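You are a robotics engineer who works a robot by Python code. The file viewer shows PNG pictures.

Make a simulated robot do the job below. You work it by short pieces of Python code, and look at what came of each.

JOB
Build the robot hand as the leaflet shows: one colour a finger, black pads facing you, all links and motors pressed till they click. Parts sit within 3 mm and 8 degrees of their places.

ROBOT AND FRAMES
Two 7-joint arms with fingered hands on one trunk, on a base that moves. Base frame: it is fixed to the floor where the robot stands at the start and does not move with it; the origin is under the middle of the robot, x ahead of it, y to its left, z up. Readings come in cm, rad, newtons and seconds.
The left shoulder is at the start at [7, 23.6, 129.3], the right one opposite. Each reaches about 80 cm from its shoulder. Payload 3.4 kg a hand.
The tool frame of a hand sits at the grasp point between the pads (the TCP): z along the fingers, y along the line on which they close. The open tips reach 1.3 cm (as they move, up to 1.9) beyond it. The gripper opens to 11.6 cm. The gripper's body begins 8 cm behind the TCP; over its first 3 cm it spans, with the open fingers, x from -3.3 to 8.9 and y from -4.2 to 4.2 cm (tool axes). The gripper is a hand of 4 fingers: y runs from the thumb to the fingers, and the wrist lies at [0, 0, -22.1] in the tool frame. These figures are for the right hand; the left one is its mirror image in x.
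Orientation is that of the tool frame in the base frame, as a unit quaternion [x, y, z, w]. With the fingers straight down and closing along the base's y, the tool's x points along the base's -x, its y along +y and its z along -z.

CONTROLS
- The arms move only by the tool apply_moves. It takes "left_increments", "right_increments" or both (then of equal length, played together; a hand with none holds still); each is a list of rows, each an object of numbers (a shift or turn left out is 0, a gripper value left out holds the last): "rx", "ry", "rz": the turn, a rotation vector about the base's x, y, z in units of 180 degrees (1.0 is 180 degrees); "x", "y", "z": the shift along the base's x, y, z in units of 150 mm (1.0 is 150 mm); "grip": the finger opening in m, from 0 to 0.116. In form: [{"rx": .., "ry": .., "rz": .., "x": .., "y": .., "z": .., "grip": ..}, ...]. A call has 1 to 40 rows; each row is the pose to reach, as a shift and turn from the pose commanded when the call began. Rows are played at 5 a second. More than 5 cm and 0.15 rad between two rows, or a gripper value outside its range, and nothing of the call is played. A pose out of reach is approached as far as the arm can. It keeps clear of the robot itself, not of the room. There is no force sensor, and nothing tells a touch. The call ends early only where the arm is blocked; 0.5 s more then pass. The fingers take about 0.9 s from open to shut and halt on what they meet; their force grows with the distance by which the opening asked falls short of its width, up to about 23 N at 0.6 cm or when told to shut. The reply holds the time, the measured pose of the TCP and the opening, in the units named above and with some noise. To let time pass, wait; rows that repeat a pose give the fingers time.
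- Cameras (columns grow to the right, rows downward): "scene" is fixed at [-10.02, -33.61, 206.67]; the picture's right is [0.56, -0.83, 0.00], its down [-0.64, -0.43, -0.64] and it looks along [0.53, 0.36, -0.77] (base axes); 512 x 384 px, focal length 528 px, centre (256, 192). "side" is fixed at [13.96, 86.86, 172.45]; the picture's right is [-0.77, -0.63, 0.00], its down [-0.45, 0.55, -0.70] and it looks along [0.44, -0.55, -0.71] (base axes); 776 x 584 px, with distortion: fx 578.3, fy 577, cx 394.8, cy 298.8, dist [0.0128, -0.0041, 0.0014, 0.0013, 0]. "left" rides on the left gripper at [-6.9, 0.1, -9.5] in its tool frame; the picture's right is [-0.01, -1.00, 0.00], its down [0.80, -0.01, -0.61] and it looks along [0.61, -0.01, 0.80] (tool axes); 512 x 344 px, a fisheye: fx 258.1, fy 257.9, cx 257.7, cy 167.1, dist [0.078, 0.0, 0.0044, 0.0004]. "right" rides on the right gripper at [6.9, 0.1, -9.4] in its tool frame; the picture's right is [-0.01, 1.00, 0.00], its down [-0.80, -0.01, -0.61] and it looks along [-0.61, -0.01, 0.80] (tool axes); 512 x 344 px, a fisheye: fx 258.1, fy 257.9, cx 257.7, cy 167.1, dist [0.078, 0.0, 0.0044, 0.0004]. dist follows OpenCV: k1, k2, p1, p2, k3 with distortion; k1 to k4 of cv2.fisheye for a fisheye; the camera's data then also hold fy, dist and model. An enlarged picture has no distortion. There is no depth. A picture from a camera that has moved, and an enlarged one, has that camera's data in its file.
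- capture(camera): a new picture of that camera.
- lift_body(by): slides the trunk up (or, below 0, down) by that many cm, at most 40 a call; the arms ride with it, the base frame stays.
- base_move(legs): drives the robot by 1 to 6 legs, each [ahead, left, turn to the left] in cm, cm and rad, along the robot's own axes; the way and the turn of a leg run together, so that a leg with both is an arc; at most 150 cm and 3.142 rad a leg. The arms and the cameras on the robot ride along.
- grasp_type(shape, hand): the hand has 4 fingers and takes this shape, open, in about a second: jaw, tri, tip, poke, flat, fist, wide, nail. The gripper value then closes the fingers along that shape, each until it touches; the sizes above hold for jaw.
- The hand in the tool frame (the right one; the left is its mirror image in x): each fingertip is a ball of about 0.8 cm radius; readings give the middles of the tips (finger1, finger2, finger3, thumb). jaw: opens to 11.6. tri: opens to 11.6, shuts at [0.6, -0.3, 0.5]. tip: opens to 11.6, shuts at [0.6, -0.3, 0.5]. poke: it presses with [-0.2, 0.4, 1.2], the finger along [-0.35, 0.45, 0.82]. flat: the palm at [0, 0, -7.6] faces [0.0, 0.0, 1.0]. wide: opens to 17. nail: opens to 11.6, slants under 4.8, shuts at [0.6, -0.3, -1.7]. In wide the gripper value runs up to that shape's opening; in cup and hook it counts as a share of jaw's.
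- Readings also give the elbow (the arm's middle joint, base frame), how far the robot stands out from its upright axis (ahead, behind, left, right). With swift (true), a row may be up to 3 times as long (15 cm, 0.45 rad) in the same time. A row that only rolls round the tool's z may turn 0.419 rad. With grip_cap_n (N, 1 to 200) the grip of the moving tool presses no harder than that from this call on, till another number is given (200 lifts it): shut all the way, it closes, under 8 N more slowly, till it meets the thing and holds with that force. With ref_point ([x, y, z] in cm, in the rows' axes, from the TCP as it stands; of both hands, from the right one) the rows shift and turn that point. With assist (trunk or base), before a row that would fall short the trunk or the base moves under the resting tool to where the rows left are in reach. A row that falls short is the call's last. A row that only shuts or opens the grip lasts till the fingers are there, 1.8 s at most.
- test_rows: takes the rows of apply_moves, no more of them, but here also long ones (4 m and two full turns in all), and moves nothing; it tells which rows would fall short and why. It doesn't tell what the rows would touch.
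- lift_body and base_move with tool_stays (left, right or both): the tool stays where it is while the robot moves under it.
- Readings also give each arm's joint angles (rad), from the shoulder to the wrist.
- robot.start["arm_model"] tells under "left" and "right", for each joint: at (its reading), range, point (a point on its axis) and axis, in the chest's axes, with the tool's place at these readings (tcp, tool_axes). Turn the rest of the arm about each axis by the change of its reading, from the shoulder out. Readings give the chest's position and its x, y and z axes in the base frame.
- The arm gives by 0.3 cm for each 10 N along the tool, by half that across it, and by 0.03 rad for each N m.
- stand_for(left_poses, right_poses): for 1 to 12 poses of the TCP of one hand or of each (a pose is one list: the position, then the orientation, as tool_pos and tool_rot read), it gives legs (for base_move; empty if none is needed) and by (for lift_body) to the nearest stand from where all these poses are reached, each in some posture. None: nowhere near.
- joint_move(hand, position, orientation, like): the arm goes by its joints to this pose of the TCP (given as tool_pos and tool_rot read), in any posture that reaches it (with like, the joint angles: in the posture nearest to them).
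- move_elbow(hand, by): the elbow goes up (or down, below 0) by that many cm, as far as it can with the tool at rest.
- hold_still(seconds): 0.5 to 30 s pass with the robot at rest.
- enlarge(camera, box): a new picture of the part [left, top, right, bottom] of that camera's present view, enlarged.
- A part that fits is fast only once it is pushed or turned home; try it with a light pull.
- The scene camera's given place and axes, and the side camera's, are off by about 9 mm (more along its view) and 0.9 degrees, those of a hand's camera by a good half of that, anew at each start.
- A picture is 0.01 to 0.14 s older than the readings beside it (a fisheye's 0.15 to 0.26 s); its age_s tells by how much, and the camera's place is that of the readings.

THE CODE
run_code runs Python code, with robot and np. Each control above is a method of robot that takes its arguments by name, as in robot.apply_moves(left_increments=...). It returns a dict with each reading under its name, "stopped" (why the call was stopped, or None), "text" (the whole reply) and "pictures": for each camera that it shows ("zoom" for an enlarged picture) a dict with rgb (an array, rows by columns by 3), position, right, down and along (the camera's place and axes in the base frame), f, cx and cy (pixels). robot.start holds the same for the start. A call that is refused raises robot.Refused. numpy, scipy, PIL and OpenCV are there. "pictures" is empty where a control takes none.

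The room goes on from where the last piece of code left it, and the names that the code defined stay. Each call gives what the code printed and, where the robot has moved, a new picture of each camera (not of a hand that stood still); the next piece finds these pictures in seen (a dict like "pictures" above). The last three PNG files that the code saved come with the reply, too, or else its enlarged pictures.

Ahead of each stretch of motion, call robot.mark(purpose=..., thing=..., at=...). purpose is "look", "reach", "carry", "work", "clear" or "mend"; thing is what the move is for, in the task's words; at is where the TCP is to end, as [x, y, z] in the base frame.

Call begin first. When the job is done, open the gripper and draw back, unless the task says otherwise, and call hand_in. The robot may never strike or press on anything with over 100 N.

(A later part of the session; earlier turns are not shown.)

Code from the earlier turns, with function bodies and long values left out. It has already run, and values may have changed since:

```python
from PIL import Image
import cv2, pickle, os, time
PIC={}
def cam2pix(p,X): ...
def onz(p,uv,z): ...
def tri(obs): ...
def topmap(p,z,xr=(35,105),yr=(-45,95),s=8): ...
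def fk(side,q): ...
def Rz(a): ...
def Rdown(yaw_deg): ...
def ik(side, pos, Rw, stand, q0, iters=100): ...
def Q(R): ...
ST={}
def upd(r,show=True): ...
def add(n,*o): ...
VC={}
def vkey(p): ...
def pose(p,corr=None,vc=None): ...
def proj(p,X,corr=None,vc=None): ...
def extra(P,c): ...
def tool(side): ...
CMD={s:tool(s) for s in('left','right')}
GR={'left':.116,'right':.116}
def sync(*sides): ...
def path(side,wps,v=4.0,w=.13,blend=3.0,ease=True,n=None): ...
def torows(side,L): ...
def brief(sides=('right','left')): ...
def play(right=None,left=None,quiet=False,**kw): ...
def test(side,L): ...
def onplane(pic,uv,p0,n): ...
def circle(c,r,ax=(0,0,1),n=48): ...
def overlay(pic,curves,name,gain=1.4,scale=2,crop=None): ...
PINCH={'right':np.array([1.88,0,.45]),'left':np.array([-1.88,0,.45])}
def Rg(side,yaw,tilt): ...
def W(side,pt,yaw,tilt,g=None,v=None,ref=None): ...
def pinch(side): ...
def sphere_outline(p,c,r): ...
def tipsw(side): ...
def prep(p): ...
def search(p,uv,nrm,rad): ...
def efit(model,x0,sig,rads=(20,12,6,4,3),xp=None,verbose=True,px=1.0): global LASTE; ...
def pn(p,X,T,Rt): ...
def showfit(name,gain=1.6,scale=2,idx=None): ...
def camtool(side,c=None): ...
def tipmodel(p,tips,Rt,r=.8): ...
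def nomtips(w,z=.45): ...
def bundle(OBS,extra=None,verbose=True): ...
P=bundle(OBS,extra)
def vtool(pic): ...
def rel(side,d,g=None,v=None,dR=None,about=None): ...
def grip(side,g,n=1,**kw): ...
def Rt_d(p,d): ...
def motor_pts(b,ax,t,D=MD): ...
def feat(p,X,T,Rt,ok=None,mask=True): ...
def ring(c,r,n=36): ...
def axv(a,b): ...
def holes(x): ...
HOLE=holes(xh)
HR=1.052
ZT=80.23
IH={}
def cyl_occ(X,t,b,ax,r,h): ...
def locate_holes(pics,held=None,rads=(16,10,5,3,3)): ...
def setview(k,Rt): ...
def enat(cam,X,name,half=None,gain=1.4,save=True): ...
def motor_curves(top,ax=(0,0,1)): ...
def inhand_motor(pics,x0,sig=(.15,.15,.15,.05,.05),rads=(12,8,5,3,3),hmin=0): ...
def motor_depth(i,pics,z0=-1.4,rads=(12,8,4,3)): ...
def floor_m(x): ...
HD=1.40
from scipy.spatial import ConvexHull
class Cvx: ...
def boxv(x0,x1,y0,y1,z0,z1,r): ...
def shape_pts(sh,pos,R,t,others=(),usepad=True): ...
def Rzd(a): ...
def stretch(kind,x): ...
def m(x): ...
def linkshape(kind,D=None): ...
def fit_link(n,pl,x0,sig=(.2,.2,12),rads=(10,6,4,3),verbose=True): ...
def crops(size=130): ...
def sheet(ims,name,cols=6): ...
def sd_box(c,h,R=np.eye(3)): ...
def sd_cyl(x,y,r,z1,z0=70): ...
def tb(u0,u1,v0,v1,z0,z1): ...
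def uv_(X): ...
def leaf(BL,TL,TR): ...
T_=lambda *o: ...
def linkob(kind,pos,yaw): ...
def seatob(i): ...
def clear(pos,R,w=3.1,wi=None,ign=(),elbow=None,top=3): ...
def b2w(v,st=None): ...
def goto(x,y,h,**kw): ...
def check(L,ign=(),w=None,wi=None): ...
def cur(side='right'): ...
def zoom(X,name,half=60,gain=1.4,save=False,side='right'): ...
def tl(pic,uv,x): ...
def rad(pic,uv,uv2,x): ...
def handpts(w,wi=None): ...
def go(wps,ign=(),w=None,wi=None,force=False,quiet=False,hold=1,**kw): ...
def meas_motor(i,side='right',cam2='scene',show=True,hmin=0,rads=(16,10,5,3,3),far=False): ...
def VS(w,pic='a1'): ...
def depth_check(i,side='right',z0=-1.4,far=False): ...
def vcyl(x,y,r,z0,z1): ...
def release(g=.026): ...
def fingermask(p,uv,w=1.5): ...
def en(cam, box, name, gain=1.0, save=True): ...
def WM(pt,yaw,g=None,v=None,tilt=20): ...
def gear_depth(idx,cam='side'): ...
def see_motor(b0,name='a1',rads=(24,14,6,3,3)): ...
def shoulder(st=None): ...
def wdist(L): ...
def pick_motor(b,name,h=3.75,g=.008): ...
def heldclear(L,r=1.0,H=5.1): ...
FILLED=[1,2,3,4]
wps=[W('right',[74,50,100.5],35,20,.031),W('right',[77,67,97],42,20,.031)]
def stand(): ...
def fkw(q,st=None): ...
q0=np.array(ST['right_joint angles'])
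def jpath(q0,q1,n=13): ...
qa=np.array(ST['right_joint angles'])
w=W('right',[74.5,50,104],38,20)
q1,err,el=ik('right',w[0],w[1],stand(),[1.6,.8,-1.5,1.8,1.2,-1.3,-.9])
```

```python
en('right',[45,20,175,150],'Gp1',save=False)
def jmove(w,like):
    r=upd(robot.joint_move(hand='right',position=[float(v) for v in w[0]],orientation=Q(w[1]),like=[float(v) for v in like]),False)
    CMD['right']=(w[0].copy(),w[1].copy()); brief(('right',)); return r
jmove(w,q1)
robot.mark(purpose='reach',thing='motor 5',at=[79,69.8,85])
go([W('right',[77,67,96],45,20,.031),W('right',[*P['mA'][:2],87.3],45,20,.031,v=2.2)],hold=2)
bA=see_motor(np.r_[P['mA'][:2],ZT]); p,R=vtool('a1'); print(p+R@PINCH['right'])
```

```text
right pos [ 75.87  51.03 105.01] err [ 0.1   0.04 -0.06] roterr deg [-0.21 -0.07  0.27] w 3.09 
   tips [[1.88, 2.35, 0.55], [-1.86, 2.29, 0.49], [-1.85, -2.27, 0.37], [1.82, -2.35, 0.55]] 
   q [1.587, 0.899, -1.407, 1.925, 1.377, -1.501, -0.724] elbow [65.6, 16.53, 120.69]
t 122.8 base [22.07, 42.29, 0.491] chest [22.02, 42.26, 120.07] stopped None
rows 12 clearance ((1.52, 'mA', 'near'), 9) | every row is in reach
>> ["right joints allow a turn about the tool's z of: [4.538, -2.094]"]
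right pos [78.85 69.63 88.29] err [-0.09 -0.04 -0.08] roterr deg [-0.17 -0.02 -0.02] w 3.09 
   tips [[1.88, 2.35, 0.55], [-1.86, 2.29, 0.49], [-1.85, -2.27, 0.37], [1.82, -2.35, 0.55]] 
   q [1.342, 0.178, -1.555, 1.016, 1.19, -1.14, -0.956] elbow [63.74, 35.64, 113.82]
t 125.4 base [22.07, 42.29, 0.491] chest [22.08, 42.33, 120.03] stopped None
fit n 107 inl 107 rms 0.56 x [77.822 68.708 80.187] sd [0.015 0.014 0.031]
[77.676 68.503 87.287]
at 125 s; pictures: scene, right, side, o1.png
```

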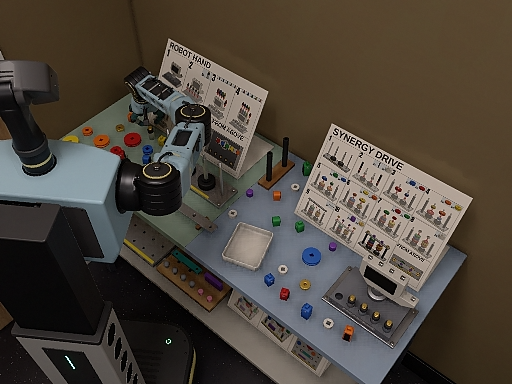

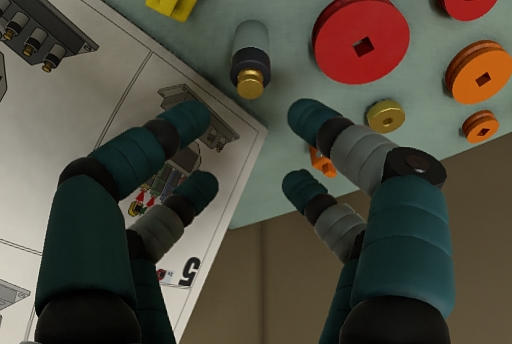

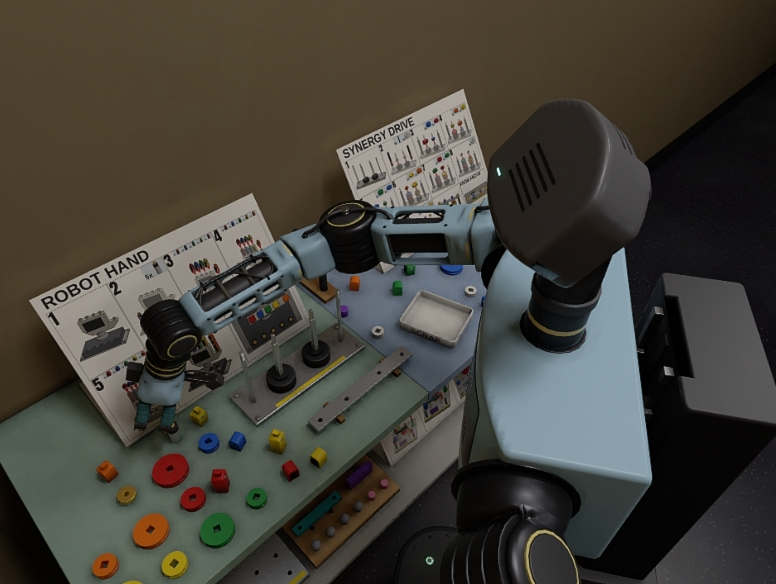

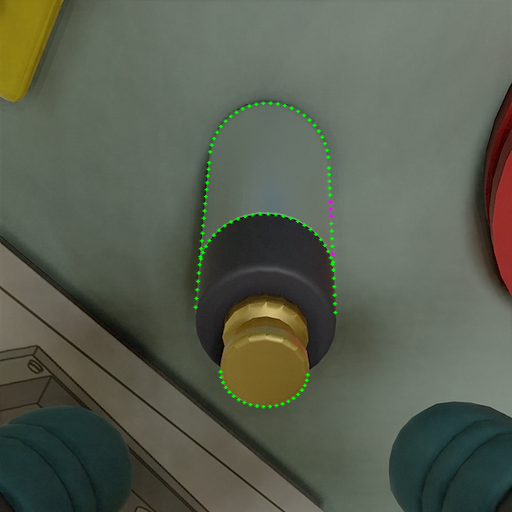

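```python
u=Rzd(45)@[1,0,0]
assert pick_motor(bA+.1*u,'mA',h=3.55)
robot.mark(purpose='carry',thing='motor 5',at=[60.4,-14.6,86.3])
wps=[rel('right',[0,0,8],v=2.5),WM([73,62,98],35),WM([69,48,98.5],15)]
L=path('right',wps); print(wdist(L),heldclear(L))
go(wps,w=1.5,wi=0,hold=0,quiet=True)
def sweep(target,w=1.5,wi=0,held=True,n=15):
    x0,y0,h0=ST['robot x, y, heading']; dh=target[2]-h0; d=(Rz(h0).T@[target[0]-x0,target[1]-y0,0])[:2]
    A=lambda a: np.array([[np.sin(a),-(1-np.cos(a))],[1-np.cos(a),np.sin(a)]])/a if abs(a)>1e-6 else np.eye(2)
    v=np.linalg.solve(A(dh),d); p,R=CMD['right']; pr=Rz(h0).T@(p-[x0,y0,0]); Rr=Rz(h0).T@R; L=[]
    for f in np.linspace(1e-3,1,n):
        xy=np.array([x0,y0])+Rz(h0)[:2,:2]@A(dh*f)@v*f; B=Rz(h0+dh*f); L.append((B@pr+[*xy,0],B@Rr,0))
    c=min(clear(a,b,w,wi,top=1)[0] for a,b,g in L); hc=heldclear(L) if held else None
    print('sweep to',L[-1][0],c,hc); return c[0]>1 and (not held or hc[0]>1)
SA=(22,18,-.1)
assert sweep(SA); goto(*SA); brief(('right',))
```

```text
move [ 0.217  0.275 -3.55 ]
rows 4 clearance ((1.38, 'leafH', 'idle'), 3) | every row is in reach
>> ["right joints allow a turn about the tool's z of: [4.189, -1.92]"]
>> ["right joints allow a turn about the tool's z of: [4.189, -1.92]"]
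width 1.46 [[1.89, 1.59, 0.37], [-1.91, 0.47, 0.04], [-1.9, -0.49, 0.05], [1.8, -1.19, 0.33]]
fit n 98 inl 98 rms 0.4 x [ 0.282  0.125 -0.122  0.028 -0.013] sd [0.016 0.006 0.034 0.003 0.005]
grip pt [2.162 0.123 0.328] axis [-0.029  0.011  1.   ]
[54.4, 53.9, 53.4, 52.7, 50.4, 48.0, 45.8, 43.1, 40.0, 37.1, 34.2, 32.8] (1.85, 'pole2')
rows 12 clearance ((2.75, 'Ymid', 'near'), 0) | every row is in reach
>> ["right joints allow a turn about the tool's z of: [3.316, -2.793]"]
sweep to [ 65.945  -4.092 103.098] (5.19, 'shaft1', 'near') (2.0, 'pole1')
base [21.98, 18.06, -0.105] t 133.3 None right [65.7, -4.11, 103.0]
right pos [ 65.7   -4.11 103.  ] err [0. 0. 0.] roterr deg [0. 0. 0.] w 1.2 
   tips [[1.94, 1.55, 0.46], [-1.91, 0.57, 0.2], [-1.82, -0.67, 0.21], [1.86, -1.39, 0.47]] 
   q [1.557, 0.913, -1.436, 2.149, 1.283, -1.639, -0.133] elbow [42.95, -27.93, 120.5]
t 133.3 base [21.98, 18.06, -0.105] chest [22.02, 18.27, 120.25] stopped None
at 133 s; pictures: scene, right, left, side, o1.png
```

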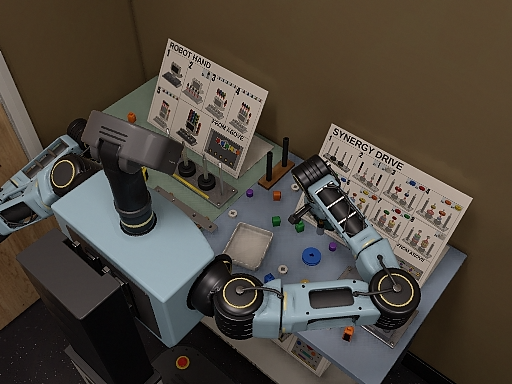

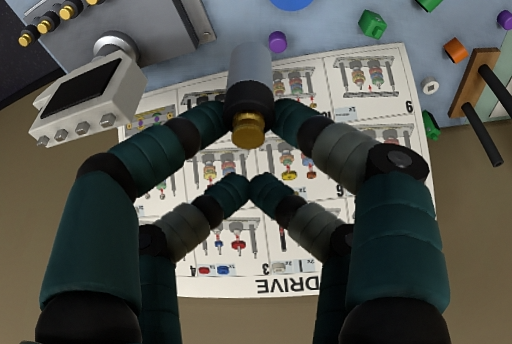

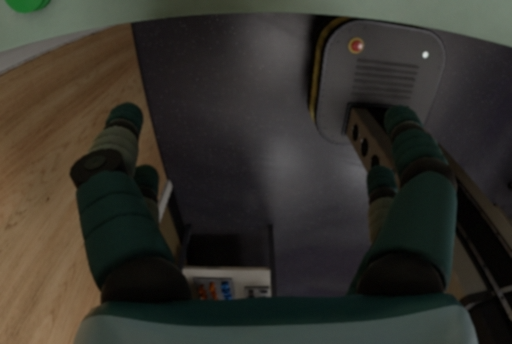

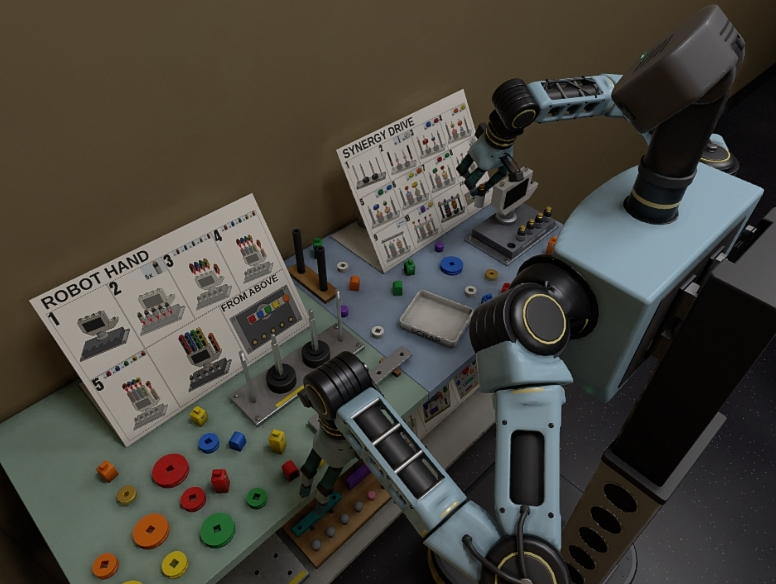

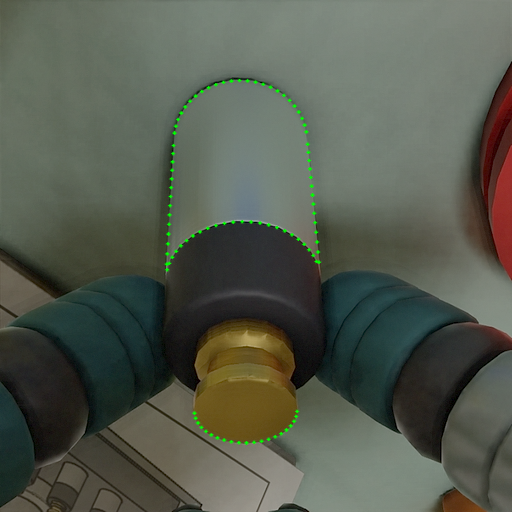

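```python
en('right',[185,25,325,175],'a1',save=False)
IH['right']=inhand_motor(['a1'],IH['right'],sig=(.25,.15,.2,.05,.05),rads=(20,12,6,3,3)); b,ax=IH['right']; print(b+3.55*ax,tool('right')[1]@ax); showfit('o2',scale=1)
tgt=HOLE[0]+[0,0,.5]
wps=[WM([60.5,-9,88],-33),WM(tgt+[0,0,1.2],-35,v=2.5),WM(tgt,-35,v=1)]
L=path('right',wps); print(wdist(L),heldclear(L))
go(wps,w=1.5,wi=0,hold=2)
e=meas_motor(0,cam2='side')
```

```text
fit n 95 inl 94 rms 0.49 x [ 0.125 -0.008  0.013 -0.001 -0.031] sd [0.016 0.006 0.035 0.003 0.006]
[2.286 0.062 0.342] [-0.027  0.011  1.   ]
[32.2, 31.3, 30.9, 30.8, 30.6, 30.7, 31.0, 31.2] (1.61, 'seat1')
rows 10 clearance ((0.7, 'seat1', 'near'), 7) | every row is in reach
>> ["right joints allow a turn about the tool's z of: [2.967, -2.967]"]
right pos [ 60.59 -15.34  88.17] err [-0.12 -0.38 -0.02] roterr deg [ 0.05 -0.18  0.11] w 1.23 
   tips [[1.94, 1.55, 0.46], [-1.91, 0.57, 0.2], [-1.82, -0.67, 0.21], [1.91, -1.36, 0.38]] 
   q [1.239, 1.264, -1.607, 2.218, 0.942, -1.339, -0.005] elbow [33.87, -32.34, 116.86]
t 135.7 base [21.99, 18.05, -0.105] chest [21.95, 18.11, 120.36] stopped None
fit n 102 inl 102 rms 0.4 x [ 0.1    0.038 -0.016 -0.002 -0.001] sd [0.015 0.006 0.034 0.003 0.005]
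fit n 133 inl 133 rms 0.61 x [ 0.    -0.    -0.001  0.123 -0.068 -0.044] sd [0.001 0.001 0.001 0.024 0.024 0.032]
bottom-hole [-0.195 -0.313  0.382] axis [-0.006 -0.002  1.   ] grip pt [2.37  0.1   0.278] vis-reading [-0.032 -0.029 -0.073] vis-cmd [-0.157 -0.406 -0.096]
at 136 s; pictures: scene, right, side, o2.png, o1.png
```

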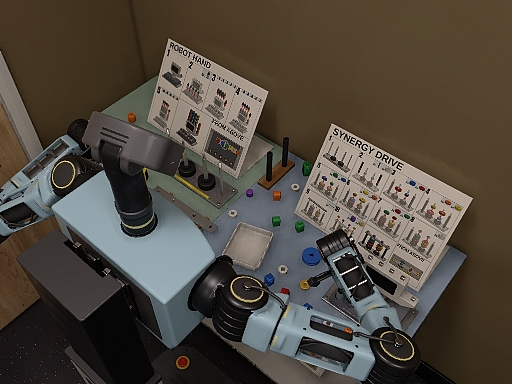

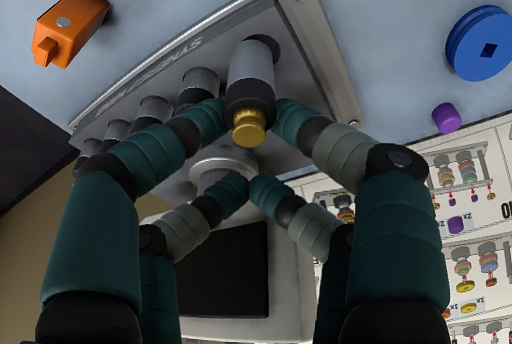

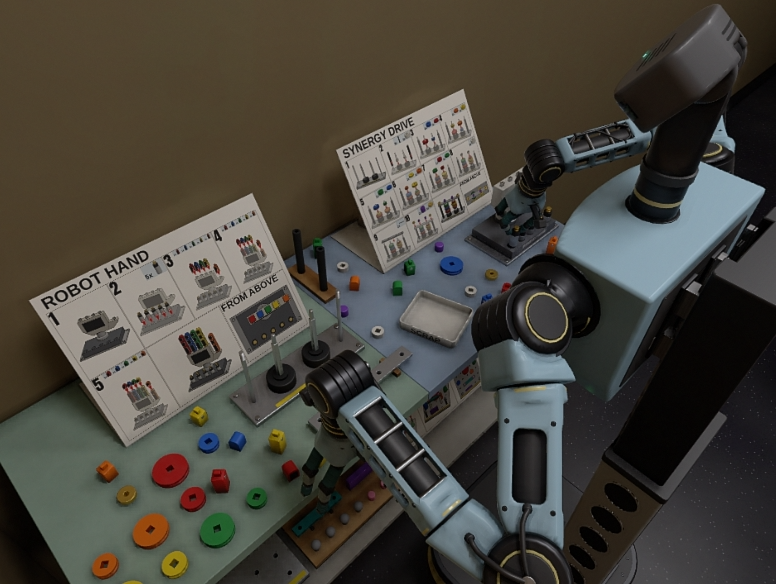

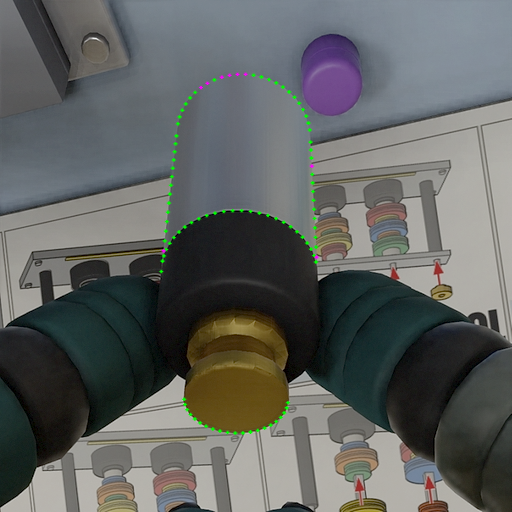

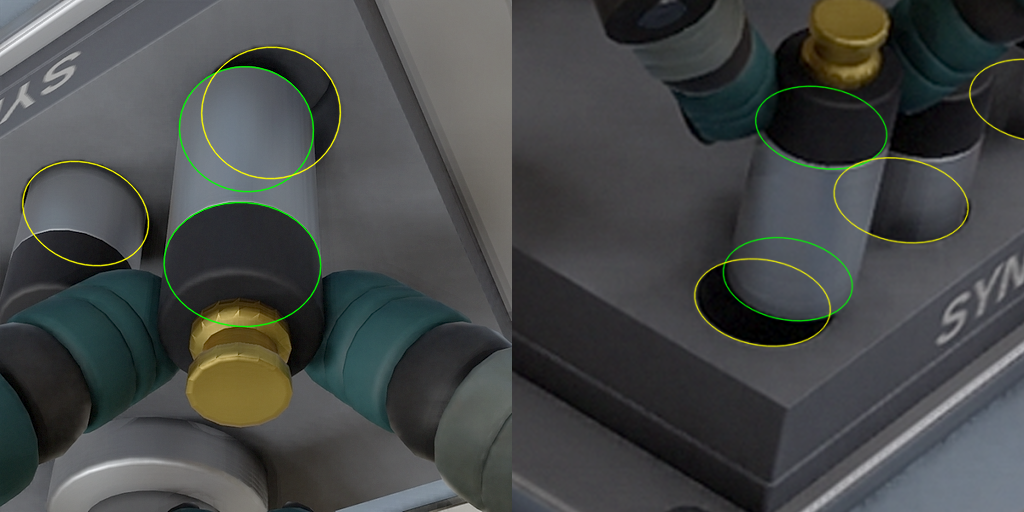

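```python
robot.mark(purpose='work',thing='motor 5',at=[60.9,-15,86.3])
u=Rzd(-35)@[1,0,0]
FREE=vtool('a1')[0]-CMD['right'][0]
p,R=CMD['right']; g=GR['right']; d=np.array([-e[0],-e[1],0])+.04*u
play(right=[(p+d*.7+[0,0,-.1],R,g),(p+d+[0,0,-.2],R,g),(p+d+[0,0,-.2],R,g),(p+d+[0,0,-.2],R,g)],quiet=True)
e=meas_motor(0,cam2='side')
if np.hypot(e[0],e[1])<.15:
    p,R=CMD['right']; d=np.array([-e[0],-e[1],0])+.02*u
    play(right=[(p+d,R,g),(p+d+[0,0,-.25],R,g),(p+d+[0,0,-.65],R,g),(p+d+[0,0,-1.1],R,g),(p+d+[0,0,-1.1],R,g)],quiet=True)
    e=meas_motor(0,cam2='side',hmin=1.1)
```

```text
>> ["right joints allow a turn about the tool's z of: [2.967, -3.142]"]
fit n 102 inl 102 rms 0.4 x [ 0.008 -0.01  -0.043 -0.007  0.   ] sd [0.015 0.005 0.033 0.003 0.005]
fit n 108 inl 108 rms 0.78 x [ 0.    -0.    -0.001  0.09   0.058 -0.155] sd [0.001 0.001 0.001 0.026 0.029 0.041]
bottom-hole [ 0.107 -0.004  0.171] axis [-0.01  -0.009  1.   ] grip pt [2.378 0.09  0.235] vis-reading [ 0.048 -0.056 -0.133] vis-cmd [-0.075 -0.413 -0.145]
>> ["right joints allow a turn about the tool's z of: [2.967, -3.142]"]
fit n 68 inl 68 rms 0.39 x [ 0.005  0.045  0.039  0.01  -0.008] sd [0.022 0.006 0.066 0.004 0.033]
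fit n 25 inl 25 rms 0.48 x [ 0.    -0.     0.     0.042  0.036 -0.027] sd [0.001 0.001 0.001 0.056 0.099 0.103]
bottom-hole [-0.13   0.062 -0.803] axis [-0.01   0.004  1.   ] grip pt [2.383 0.135 0.274] vis-reading [ 0.002  0.054 -0.119] vis-cmd [-0.251 -0.325  0.018]
at 138 s; pictures: scene, right, side, o1.png
```

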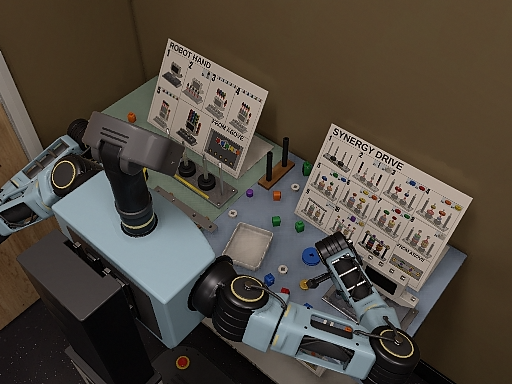

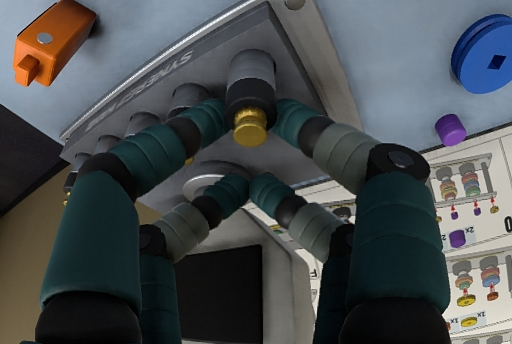

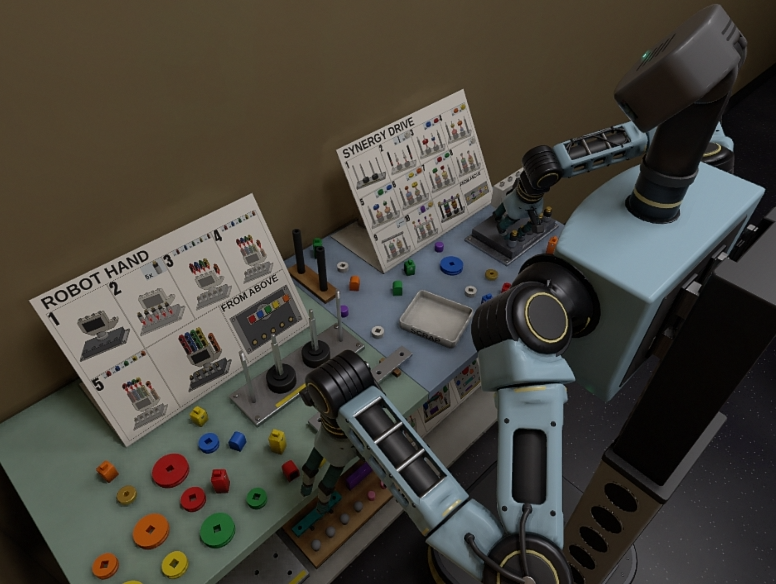

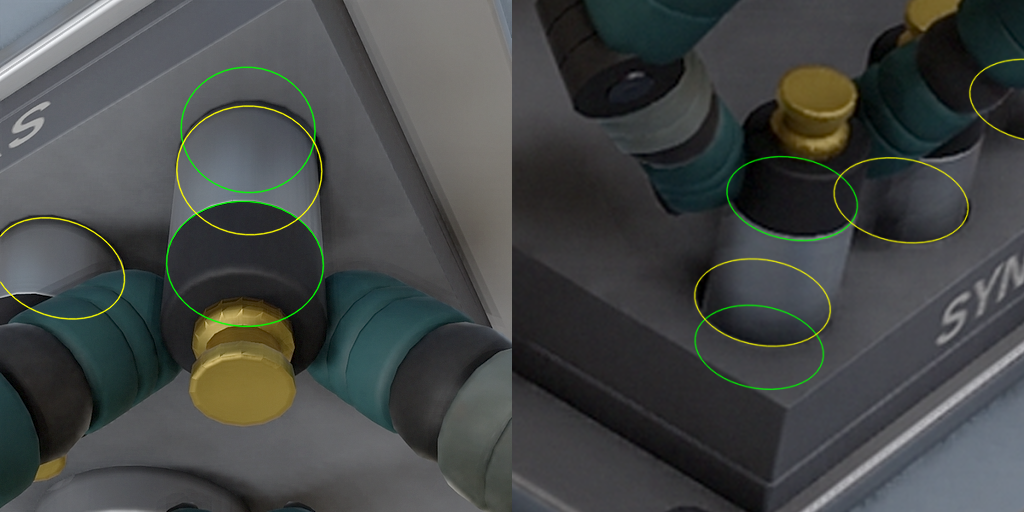

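```python
def locate_holes(pics,held=None,rads=(16,10,5,3,3)):
    side=PIC[pics[0]]['cam']; VC.pop(vkey(PIC[pics[0]]),None)
    p,R=vtool(pics[0]); t0=pose(PIC[pics[0]])[1]
    XT=[ring(HOLE[i],HR,48) for i in range(5)]; X=np.vstack([a for a,b in XT]);T=np.vstack([b for a,b in XT])
    ok=np.ones(len(X),bool)
    if held is not None: ok&=~cyl_occ(X,t0,p+R@held[0],R@held[1],1.04,5)
    for i in FILLED: ok&=~cyl_occ(X,t0,HOLE[i]-[0,0,1.4],np.array([0,0,1.]),1.04,5)
    def m(x):
        out=[]
        for k in pics:
            Rt=Rt_d(PIC[k],x); out.append(feat(PIC[k],X,T,Rt,ok))
            for i in FILLED:
                Xm,Tm=motor_pts(HOLE[i]-[0,0,HD],np.array([0,0,1.]),Rt[1]); out.append(feat(PIC[k],Xm,Tm,Rt,Xm[:,2]>HOLE[i][2]+.1))
        return out
    x=efit(m,np.zeros(6),[.0015]*3+[.15]*3,rads=rads,px=1.2)
    setview(pics[0],Rt_d(PIC[pics[0]],x)); return x
FREE=np.array([-.12,-.38,-.08])
L=path('right',[rel('right',[0.03,-0.03,-1.55],0.0)],v=.45,ease=False)
play(right=L+L[-1:],quiet=True)
z,dz=depth_check(0)
def side_depth(i):
    q=enat('side',HOLE[i]+[0,0,2],'a3',save=False); x=motor_depth(i,['a3'],rads=(6,4,3)); 
    cv=[(circle(h,HR),(255,255,0)) for h in HOLE]+sum([motor_curves(HOLE[j]+[0,0,5.16-1.4])[0:3:2] for j in range(5)],[])
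    overlay('a3',cv,'o2',crop=(288,172,508,372),scale=3)
side_depth(0)
```

```text
>> ["right joints allow a turn about the tool's z of: [2.967, -3.142]"]
fit n 169 inl 167 rms 0.9 x [ 0.    -0.    -0.001  0.045  0.056  0.098] sd [0.001 0.001 0.001 0.022 0.019 0.034]
fit n 41 inl 32 rms 0.76 x [ 0.009  0.025 -1.771  0.008  0.02 ] sd [0.018 0.017 0.054 0.008 0.007]
depth -1.771 pinch above bottom [ 0.909 -0.613  3.465] give 0.56
fit n 67 inl 55 rms 0.99 x [-0.021 -0.009 -1.548 -0.016 -0.007] sd [0.018 0.02  0.044 0.007 0.009]
at 140 s; pictures: scene, right, side, o1.png, o2.png
```

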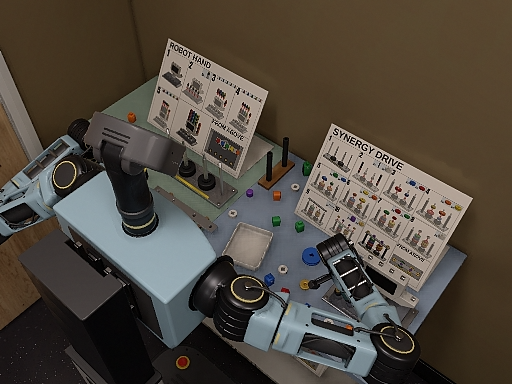

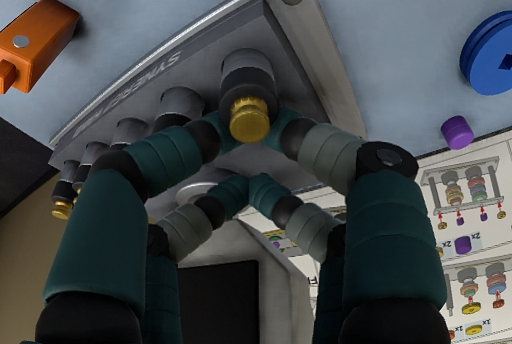

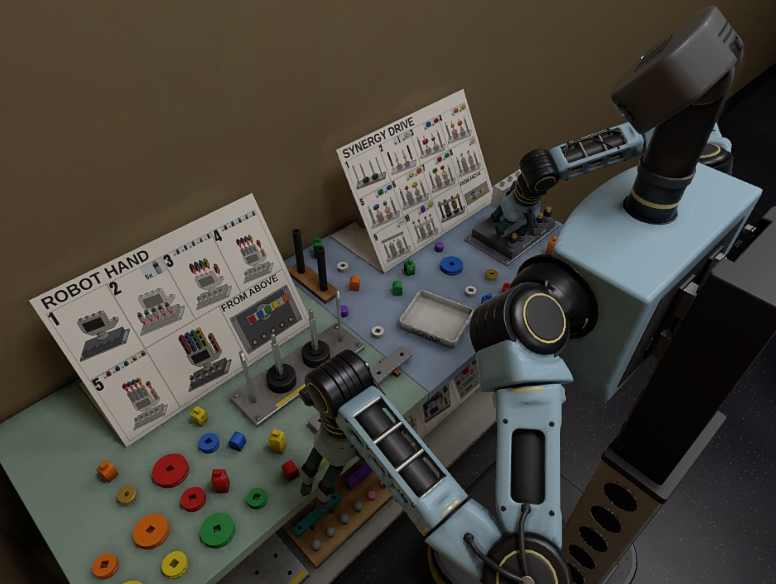

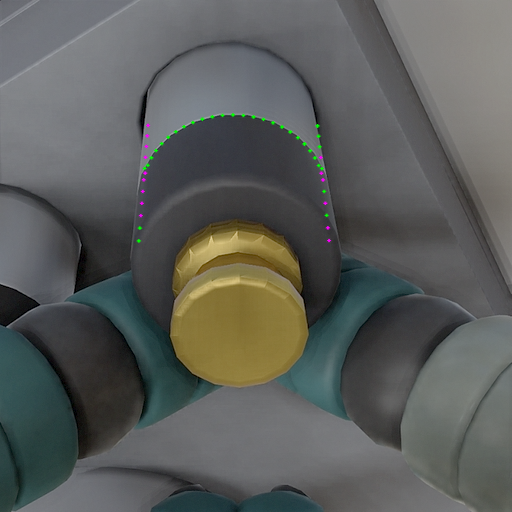

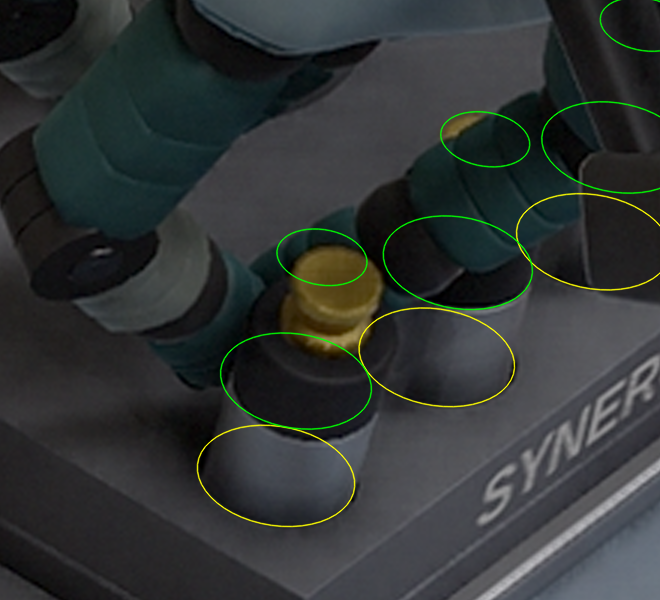

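```python
robot.mark(purpose='mend',thing='motor 5',at=[60.1,-14.6,86.4])
print(ST['right_fingertips'])
p,R=CMD['right']
rows=[(p+[0,0,.3],R,.015),(p-.25*u+[0,0,.55],R,.017),(p-.5*u+[0,0,.65],R,.021),(p-.65*u+[0,0,.7],R,.025),(p-.65*u+[0,0,.7],R,.025),(p-.65*u+[0,0,.7],R,.025)]
play(right=rows)
z,dz=depth_check(0); side_depth(0)
```

```text
[[1.87, 0.68, 0.07], [-1.84, 0.43, 0.1], [-1.86, -0.54, 0.08], [1.82, -0.32, 0.1]]
>> ["right joints allow a turn about the tool's z of: [2.967, -3.142]"]
right pos [ 60.23 -14.64  86.14] err [-0.12 -0.3   0.1 ] roterr deg [ 0.04 -0.29  0.  ] w 2.58 
   tips [[1.93, 2.1, 0.54], [-1.84, 2.02, 0.47], [-1.94, -2.0, 0.58], [1.92, -2.03, 0.45]] 
   q [1.258, 1.229, -1.693, 2.201, 0.899, -1.302, 0.047] elbow [34.84, -31.86, 116.14]
t 141.0 base [21.98, 18.05, -0.105] chest [21.92, 18.13, 120.02] stopped None
fit n 92 inl 92 rms 0.66 x [ 0.    -0.    -0.     0.196 -0.078 -0.072] sd [0.001 0.001 0.001 0.024 0.024 0.038]
fit n 72 inl 72 rms 0.59 x [ 0.002 -0.006 -1.294  0.005 -0.   ] sd [0.015 0.013 0.02  0.006 0.005]
depth -1.294 pinch above bottom [-0.071 -0.05   3.146] give 0.01
fit n 72 inl 70 rms 0.65 x [-0.009 -0.005 -1.277 -0.007 -0.003] sd [0.017 0.019 0.042 0.006 0.009]
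at 141 s; pictures: scene, right, side, o1.png, o2.png
```

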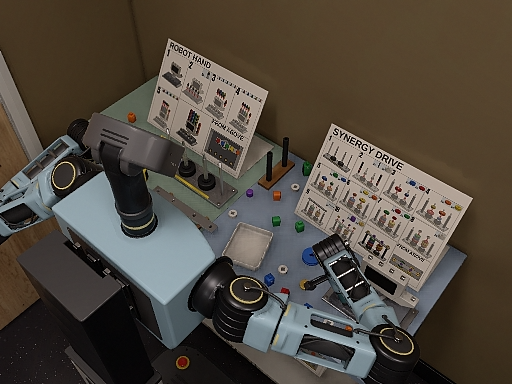

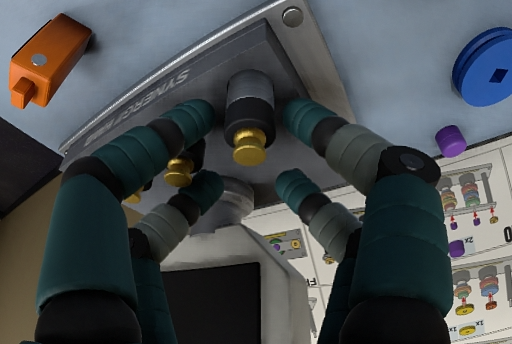

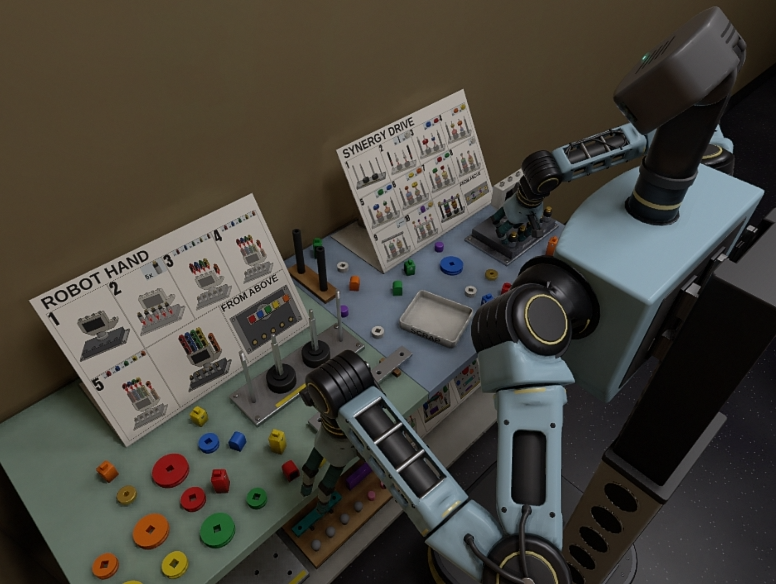

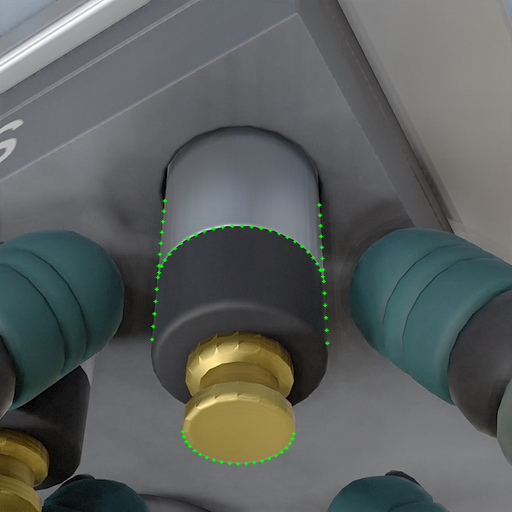

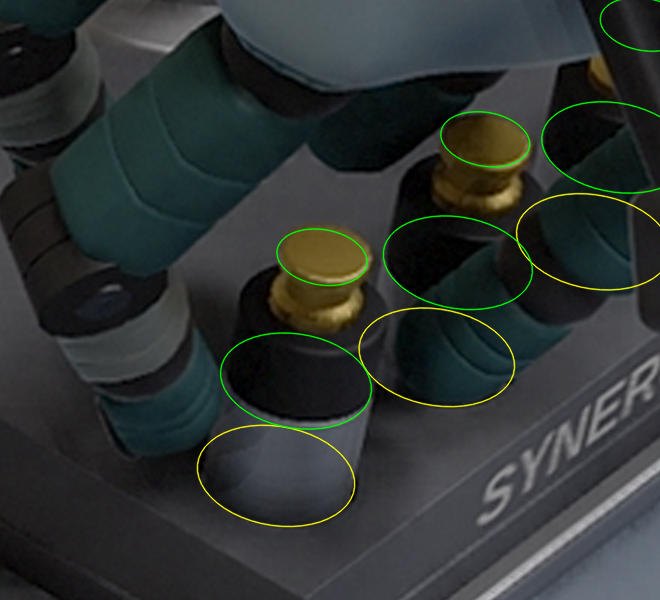

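```python
FREE=vtool('a1')[0]-CMD['right'][0]
robot.mark(purpose='work',thing='motor 5',at=[60.2,-14.6,86.0])
p,R=CMD['right']; d=np.array([.07,.05,.3])
play(right=[(p+d,R,.025),(p+d,R,0.0)],quiet=True)
L=path('right',[rel('right',[0,0,-1.05],0.0)],n=3,ease=False)
play(right=L+L[-1:],quiet=True)
z,dz=depth_check(0); side_depth(0)
```

```text
>> ["right joints allow a turn about the tool's z of: [2.967, -3.142]"]
>> ["right joints allow a turn about the tool's z of: [2.967, -3.142]"]
fit n 84 inl 80 rms 1.03 x [ 0.    -0.    -0.     0.167 -0.023  0.108] sd [0.001 0.001 0.001 0.028 0.028 0.042]
fit n 43 inl 43 rms 0.59 x [ 0.002  0.018 -1.377 -0.001  0.008] sd [0.016 0.015 0.023 0.006 0.005]
depth -1.377 pinch above bottom [-0.074  0.054  3.105] give 0.62
fit n 65 inl 63 rms 0.56 x [-0.004 -0.002 -1.384 -0.004 -0.002] sd [0.017 0.02  0.043 0.006 0.009]
at 143 s; pictures: scene, right, side, o1.png, o2.png
```

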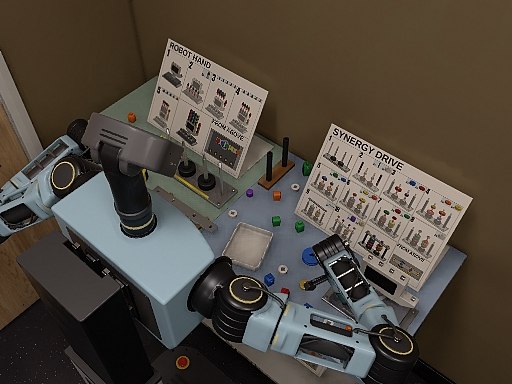

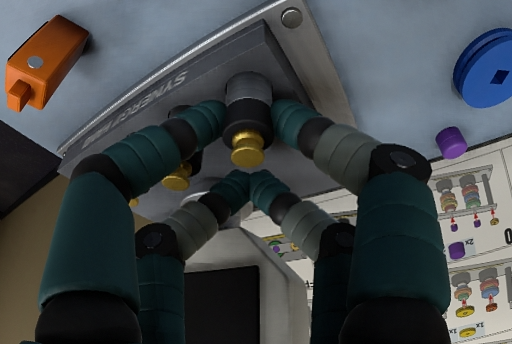

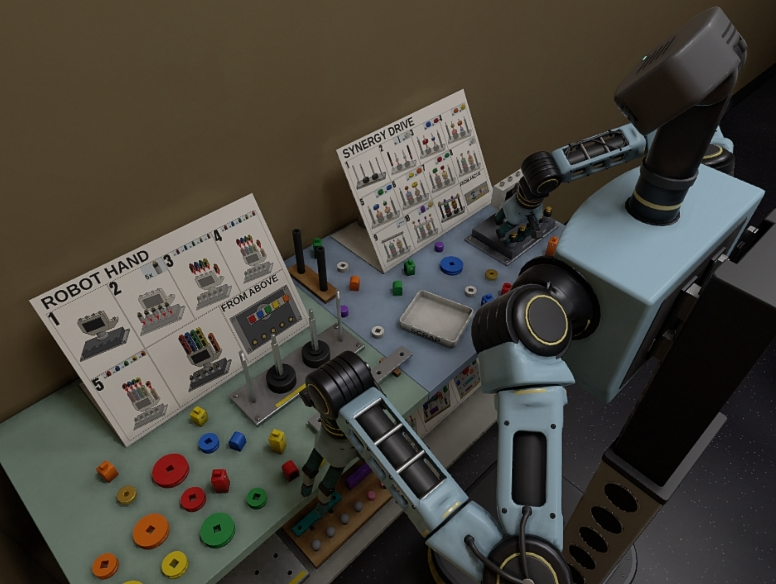

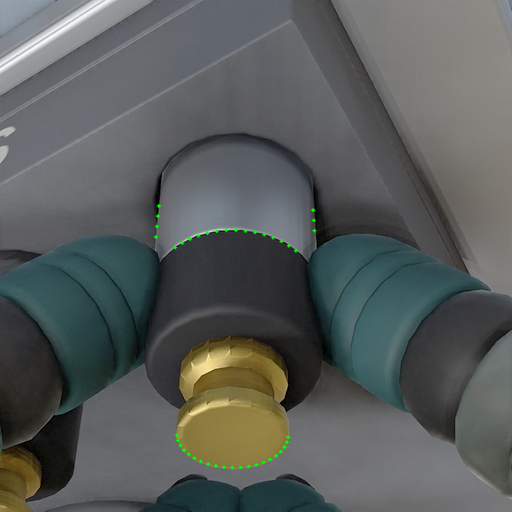

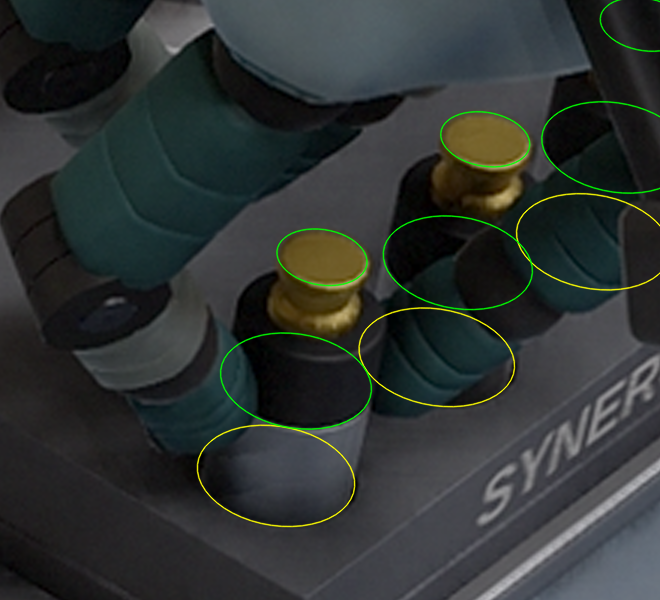

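```python
L=path('right',[rel('right',[0,0,dz+.26])],n=3,ease=False)
play(right=L+L[-1:],quiet=True)
z,dz=depth_check(0); side_depth(0)
q=en('right',[150,215,380,344],'p6',1.6)
Image.fromarray(np.hstack([cv2.resize((255*(PIC[k]['rgb']/255.)**(1/1.5)).astype(np.uint8),(776,584)) for k in('p3','p5')])).save('o1.png')
```

```text
>> ["right joints allow a turn about the tool's z of: [2.967, -3.142]"]
fit n 89 inl 89 rms 0.64 x [ 0.    -0.    -0.     0.131 -0.125 -0.202] sd [0.001 0.001 0.001 0.026 0.025 0.041]
fit n 44 inl 44 rms 0.46 x [ 0.008 -0.007 -1.41   0.007 -0.003] sd [0.015 0.014 0.022 0.006 0.005]
depth -1.410 pinch above bottom [-0.011 -0.031  3.145] give -0.26
fit n 64 inl 62 rms 0.6 x [-0.004 -0.002 -1.374 -0.004 -0.001] sd [0.017 0.02  0.043 0.006 0.009]
at 144 s; pictures: scene, side, o2.png, p6.png, o1.png
```

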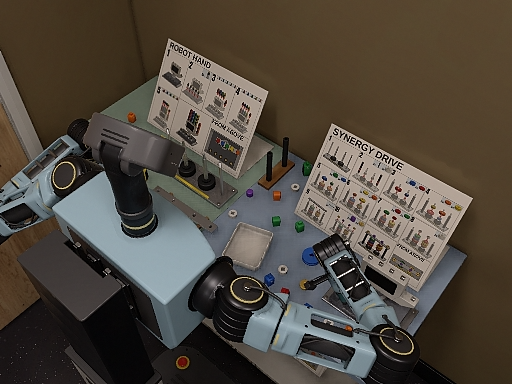

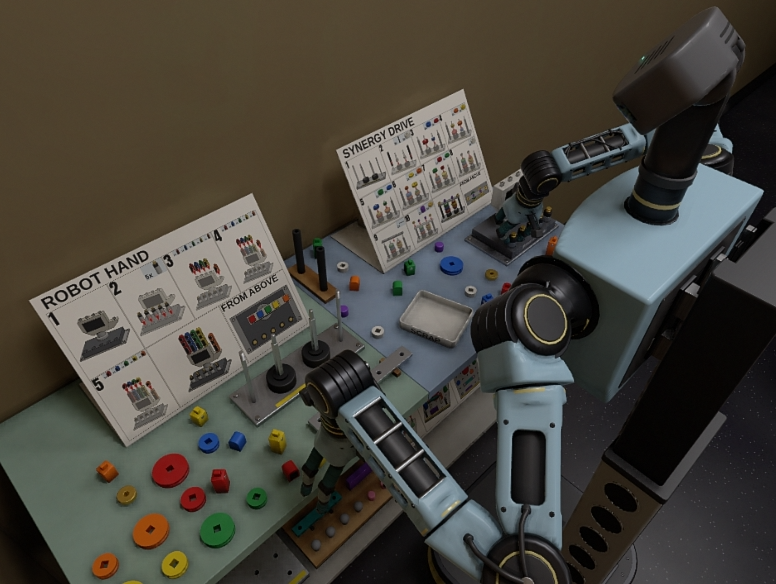

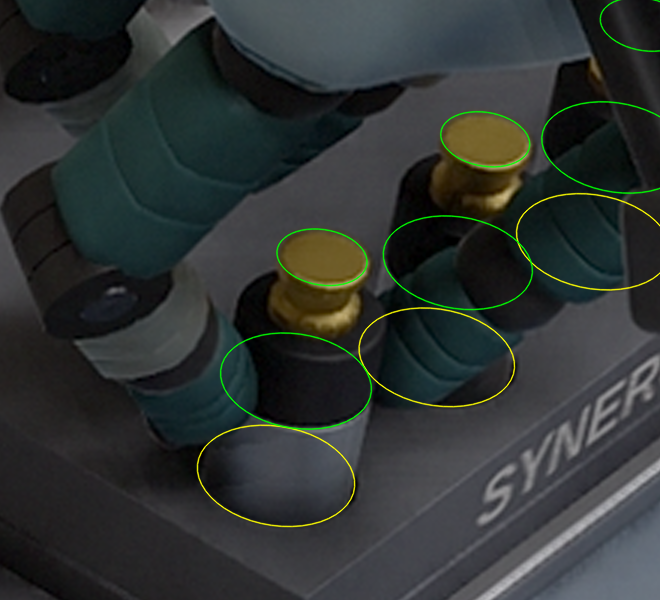

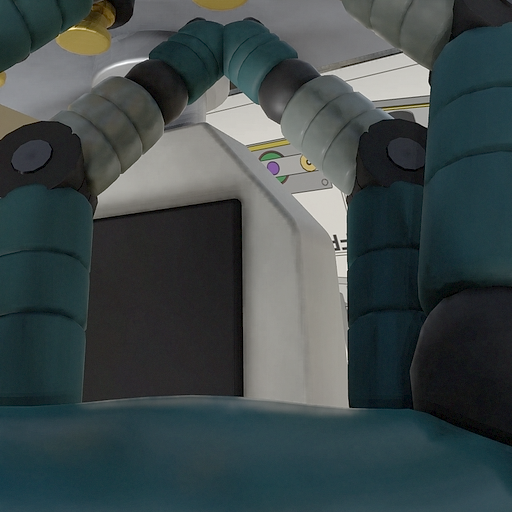

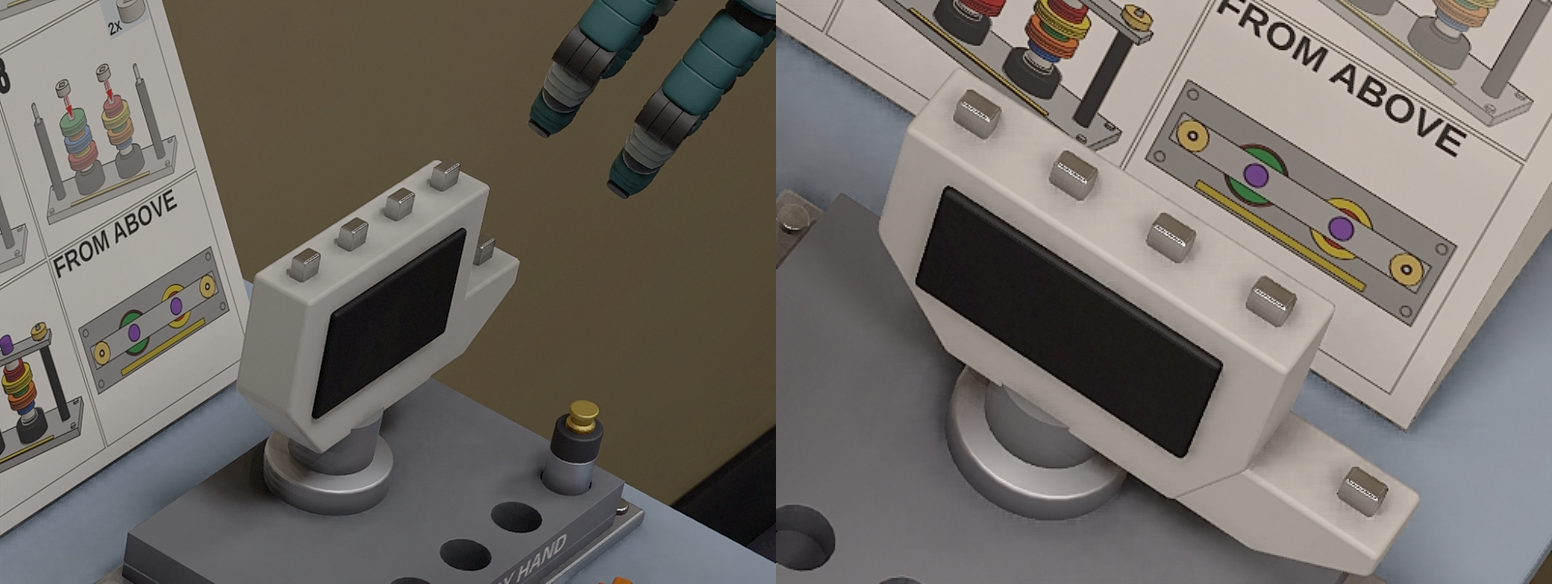

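```python
FILLED=[0,1,2,3,4]; seatob(0)
import copy
class Cvx:
    def __init__(s,V,r,step=.16):
        V=np.array(V,float); h=ConvexHull(V); s.r=r; s.eq=np.unique(np.round(h.equations,6),axis=0); I=[];F=[];N1=[];N2=[]
        for i,sx in enumerate(h.simplices):
            for k,j in enumerate(h.neighbors[i]):
                if j>i and h.equations[i,:3]@h.equations[j,:3]<.9999:
                    ab=[v for m_,v in enumerate(sx) if m_!=k]; Ln=np.linalg.norm(V[ab[1]]-V[ab[0]]); n=max(1,int(round(Ln/step)))
                    for f in (np.arange(n)+.5)/n: I.append(ab);F.append(f);N1.append(h.equations[i,:3]);N2.append(h.equations[j,:3])
        s.I,s.F,s.N1,s.N2=map(np.array,(I,F,N1,N2)); s.set(V)
    def set(s,V):
        V=np.array(V,float); a,b=V[s.I[:,0]],V[s.I[:,1]]; s.X=a+(b-a)*s.F[:,None]; s.T=(b-a)/np.linalg.norm(b-a,axis=1)[:,None]
        s.eq=np.c_[s.eq[:,:3],-(V@s.eq[:,:3].T).max(0)]; return s
    def moved(s,V): return copy.copy(s).set(V)
    def sil(s,t):
        v=t-s.X; ok=((s.N1*v).sum(1)-s.r)*((s.N2*v).sum(1)-s.r)<0
        n=np.cross(s.T,v); n/=np.linalg.norm(n,axis=1)[:,None]+1e-9; n*=np.where((n*(s.N1+s.N2)).sum(1)<0,-1,1)[:,None]
        return s.X+s.r*n,s.T,ok
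    def occ(s,X,t,m=0.):
        d=t-X; a=X@s.eq[:,:3].T+s.eq[:,3]-s.r*.7-m; b=d@s.eq[:,:3].T
        with np.errstate(divide='ignore',invalid='ignore'): u=-a/b
        lo=np.where(b<0,u,-np.inf).max(1); hi=np.where(b>0,u,np.inf).min(1)
        return np.maximum(lo,0)<np.minimum(hi,1)
for nm,a,b in [('TLF',(308,302),(87,82.5)),('TLB',(255,277),(120,45)),('TRF',(490,186),(338.4,244.7)),('TRB',(438,160),(369,201)),('LLF',(291,417),(68,153)),('BLF',(322,451),(112,230)),('LedRF',(518,262),(398.5,366)),('LedIn',(466,298),(312.7,307.4)),('LedLow',(516,285),(390,379)),('BR',(463,352),(262,328)),('padTL',(332,318),(112,123)),('padTR',(466,229),(295,240)),('padBL',(313,417),(92,186))]:
    X,e_=tri([('p3',a),('p5',b)]); print(nm,uv_(X),e_)
```

```text
TLF [ 5.891  5.973 95.464] [0.04, 0.04]
TLB [ 8.476  5.95  95.315] [0.04, 0.04]
TRF [ 5.894 -5.984 95.371] [0.07, 0.07]
TRB [ 8.444 -5.931 95.424] [0.07, 0.07]
LLF [ 5.795  5.883 90.022] [0.06, 0.06]
BLF [ 5.795  2.996 86.776] [0.01, 0.01]
LedRF [  6.099 -10.071  89.737] [0.08, 0.08]
LedIn [ 5.962 -6.022 89.988] [0.15, 0.15]
LedLow [  5.942 -10.016  88.71 ] [0.1, 0.1]
BR [ 4.758 -4.696 88.48 ] [0.07, 0.07]
padTL [ 5.708  4.384 94.084] [0.08, 0.08]
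padTR [ 5.673 -4.378 94.195] [0.09, 0.09]
padBL [ 5.645  4.371 89.244] [0.02, 0.02]
at 144 s; pictures: none, as the robot has not moved
```

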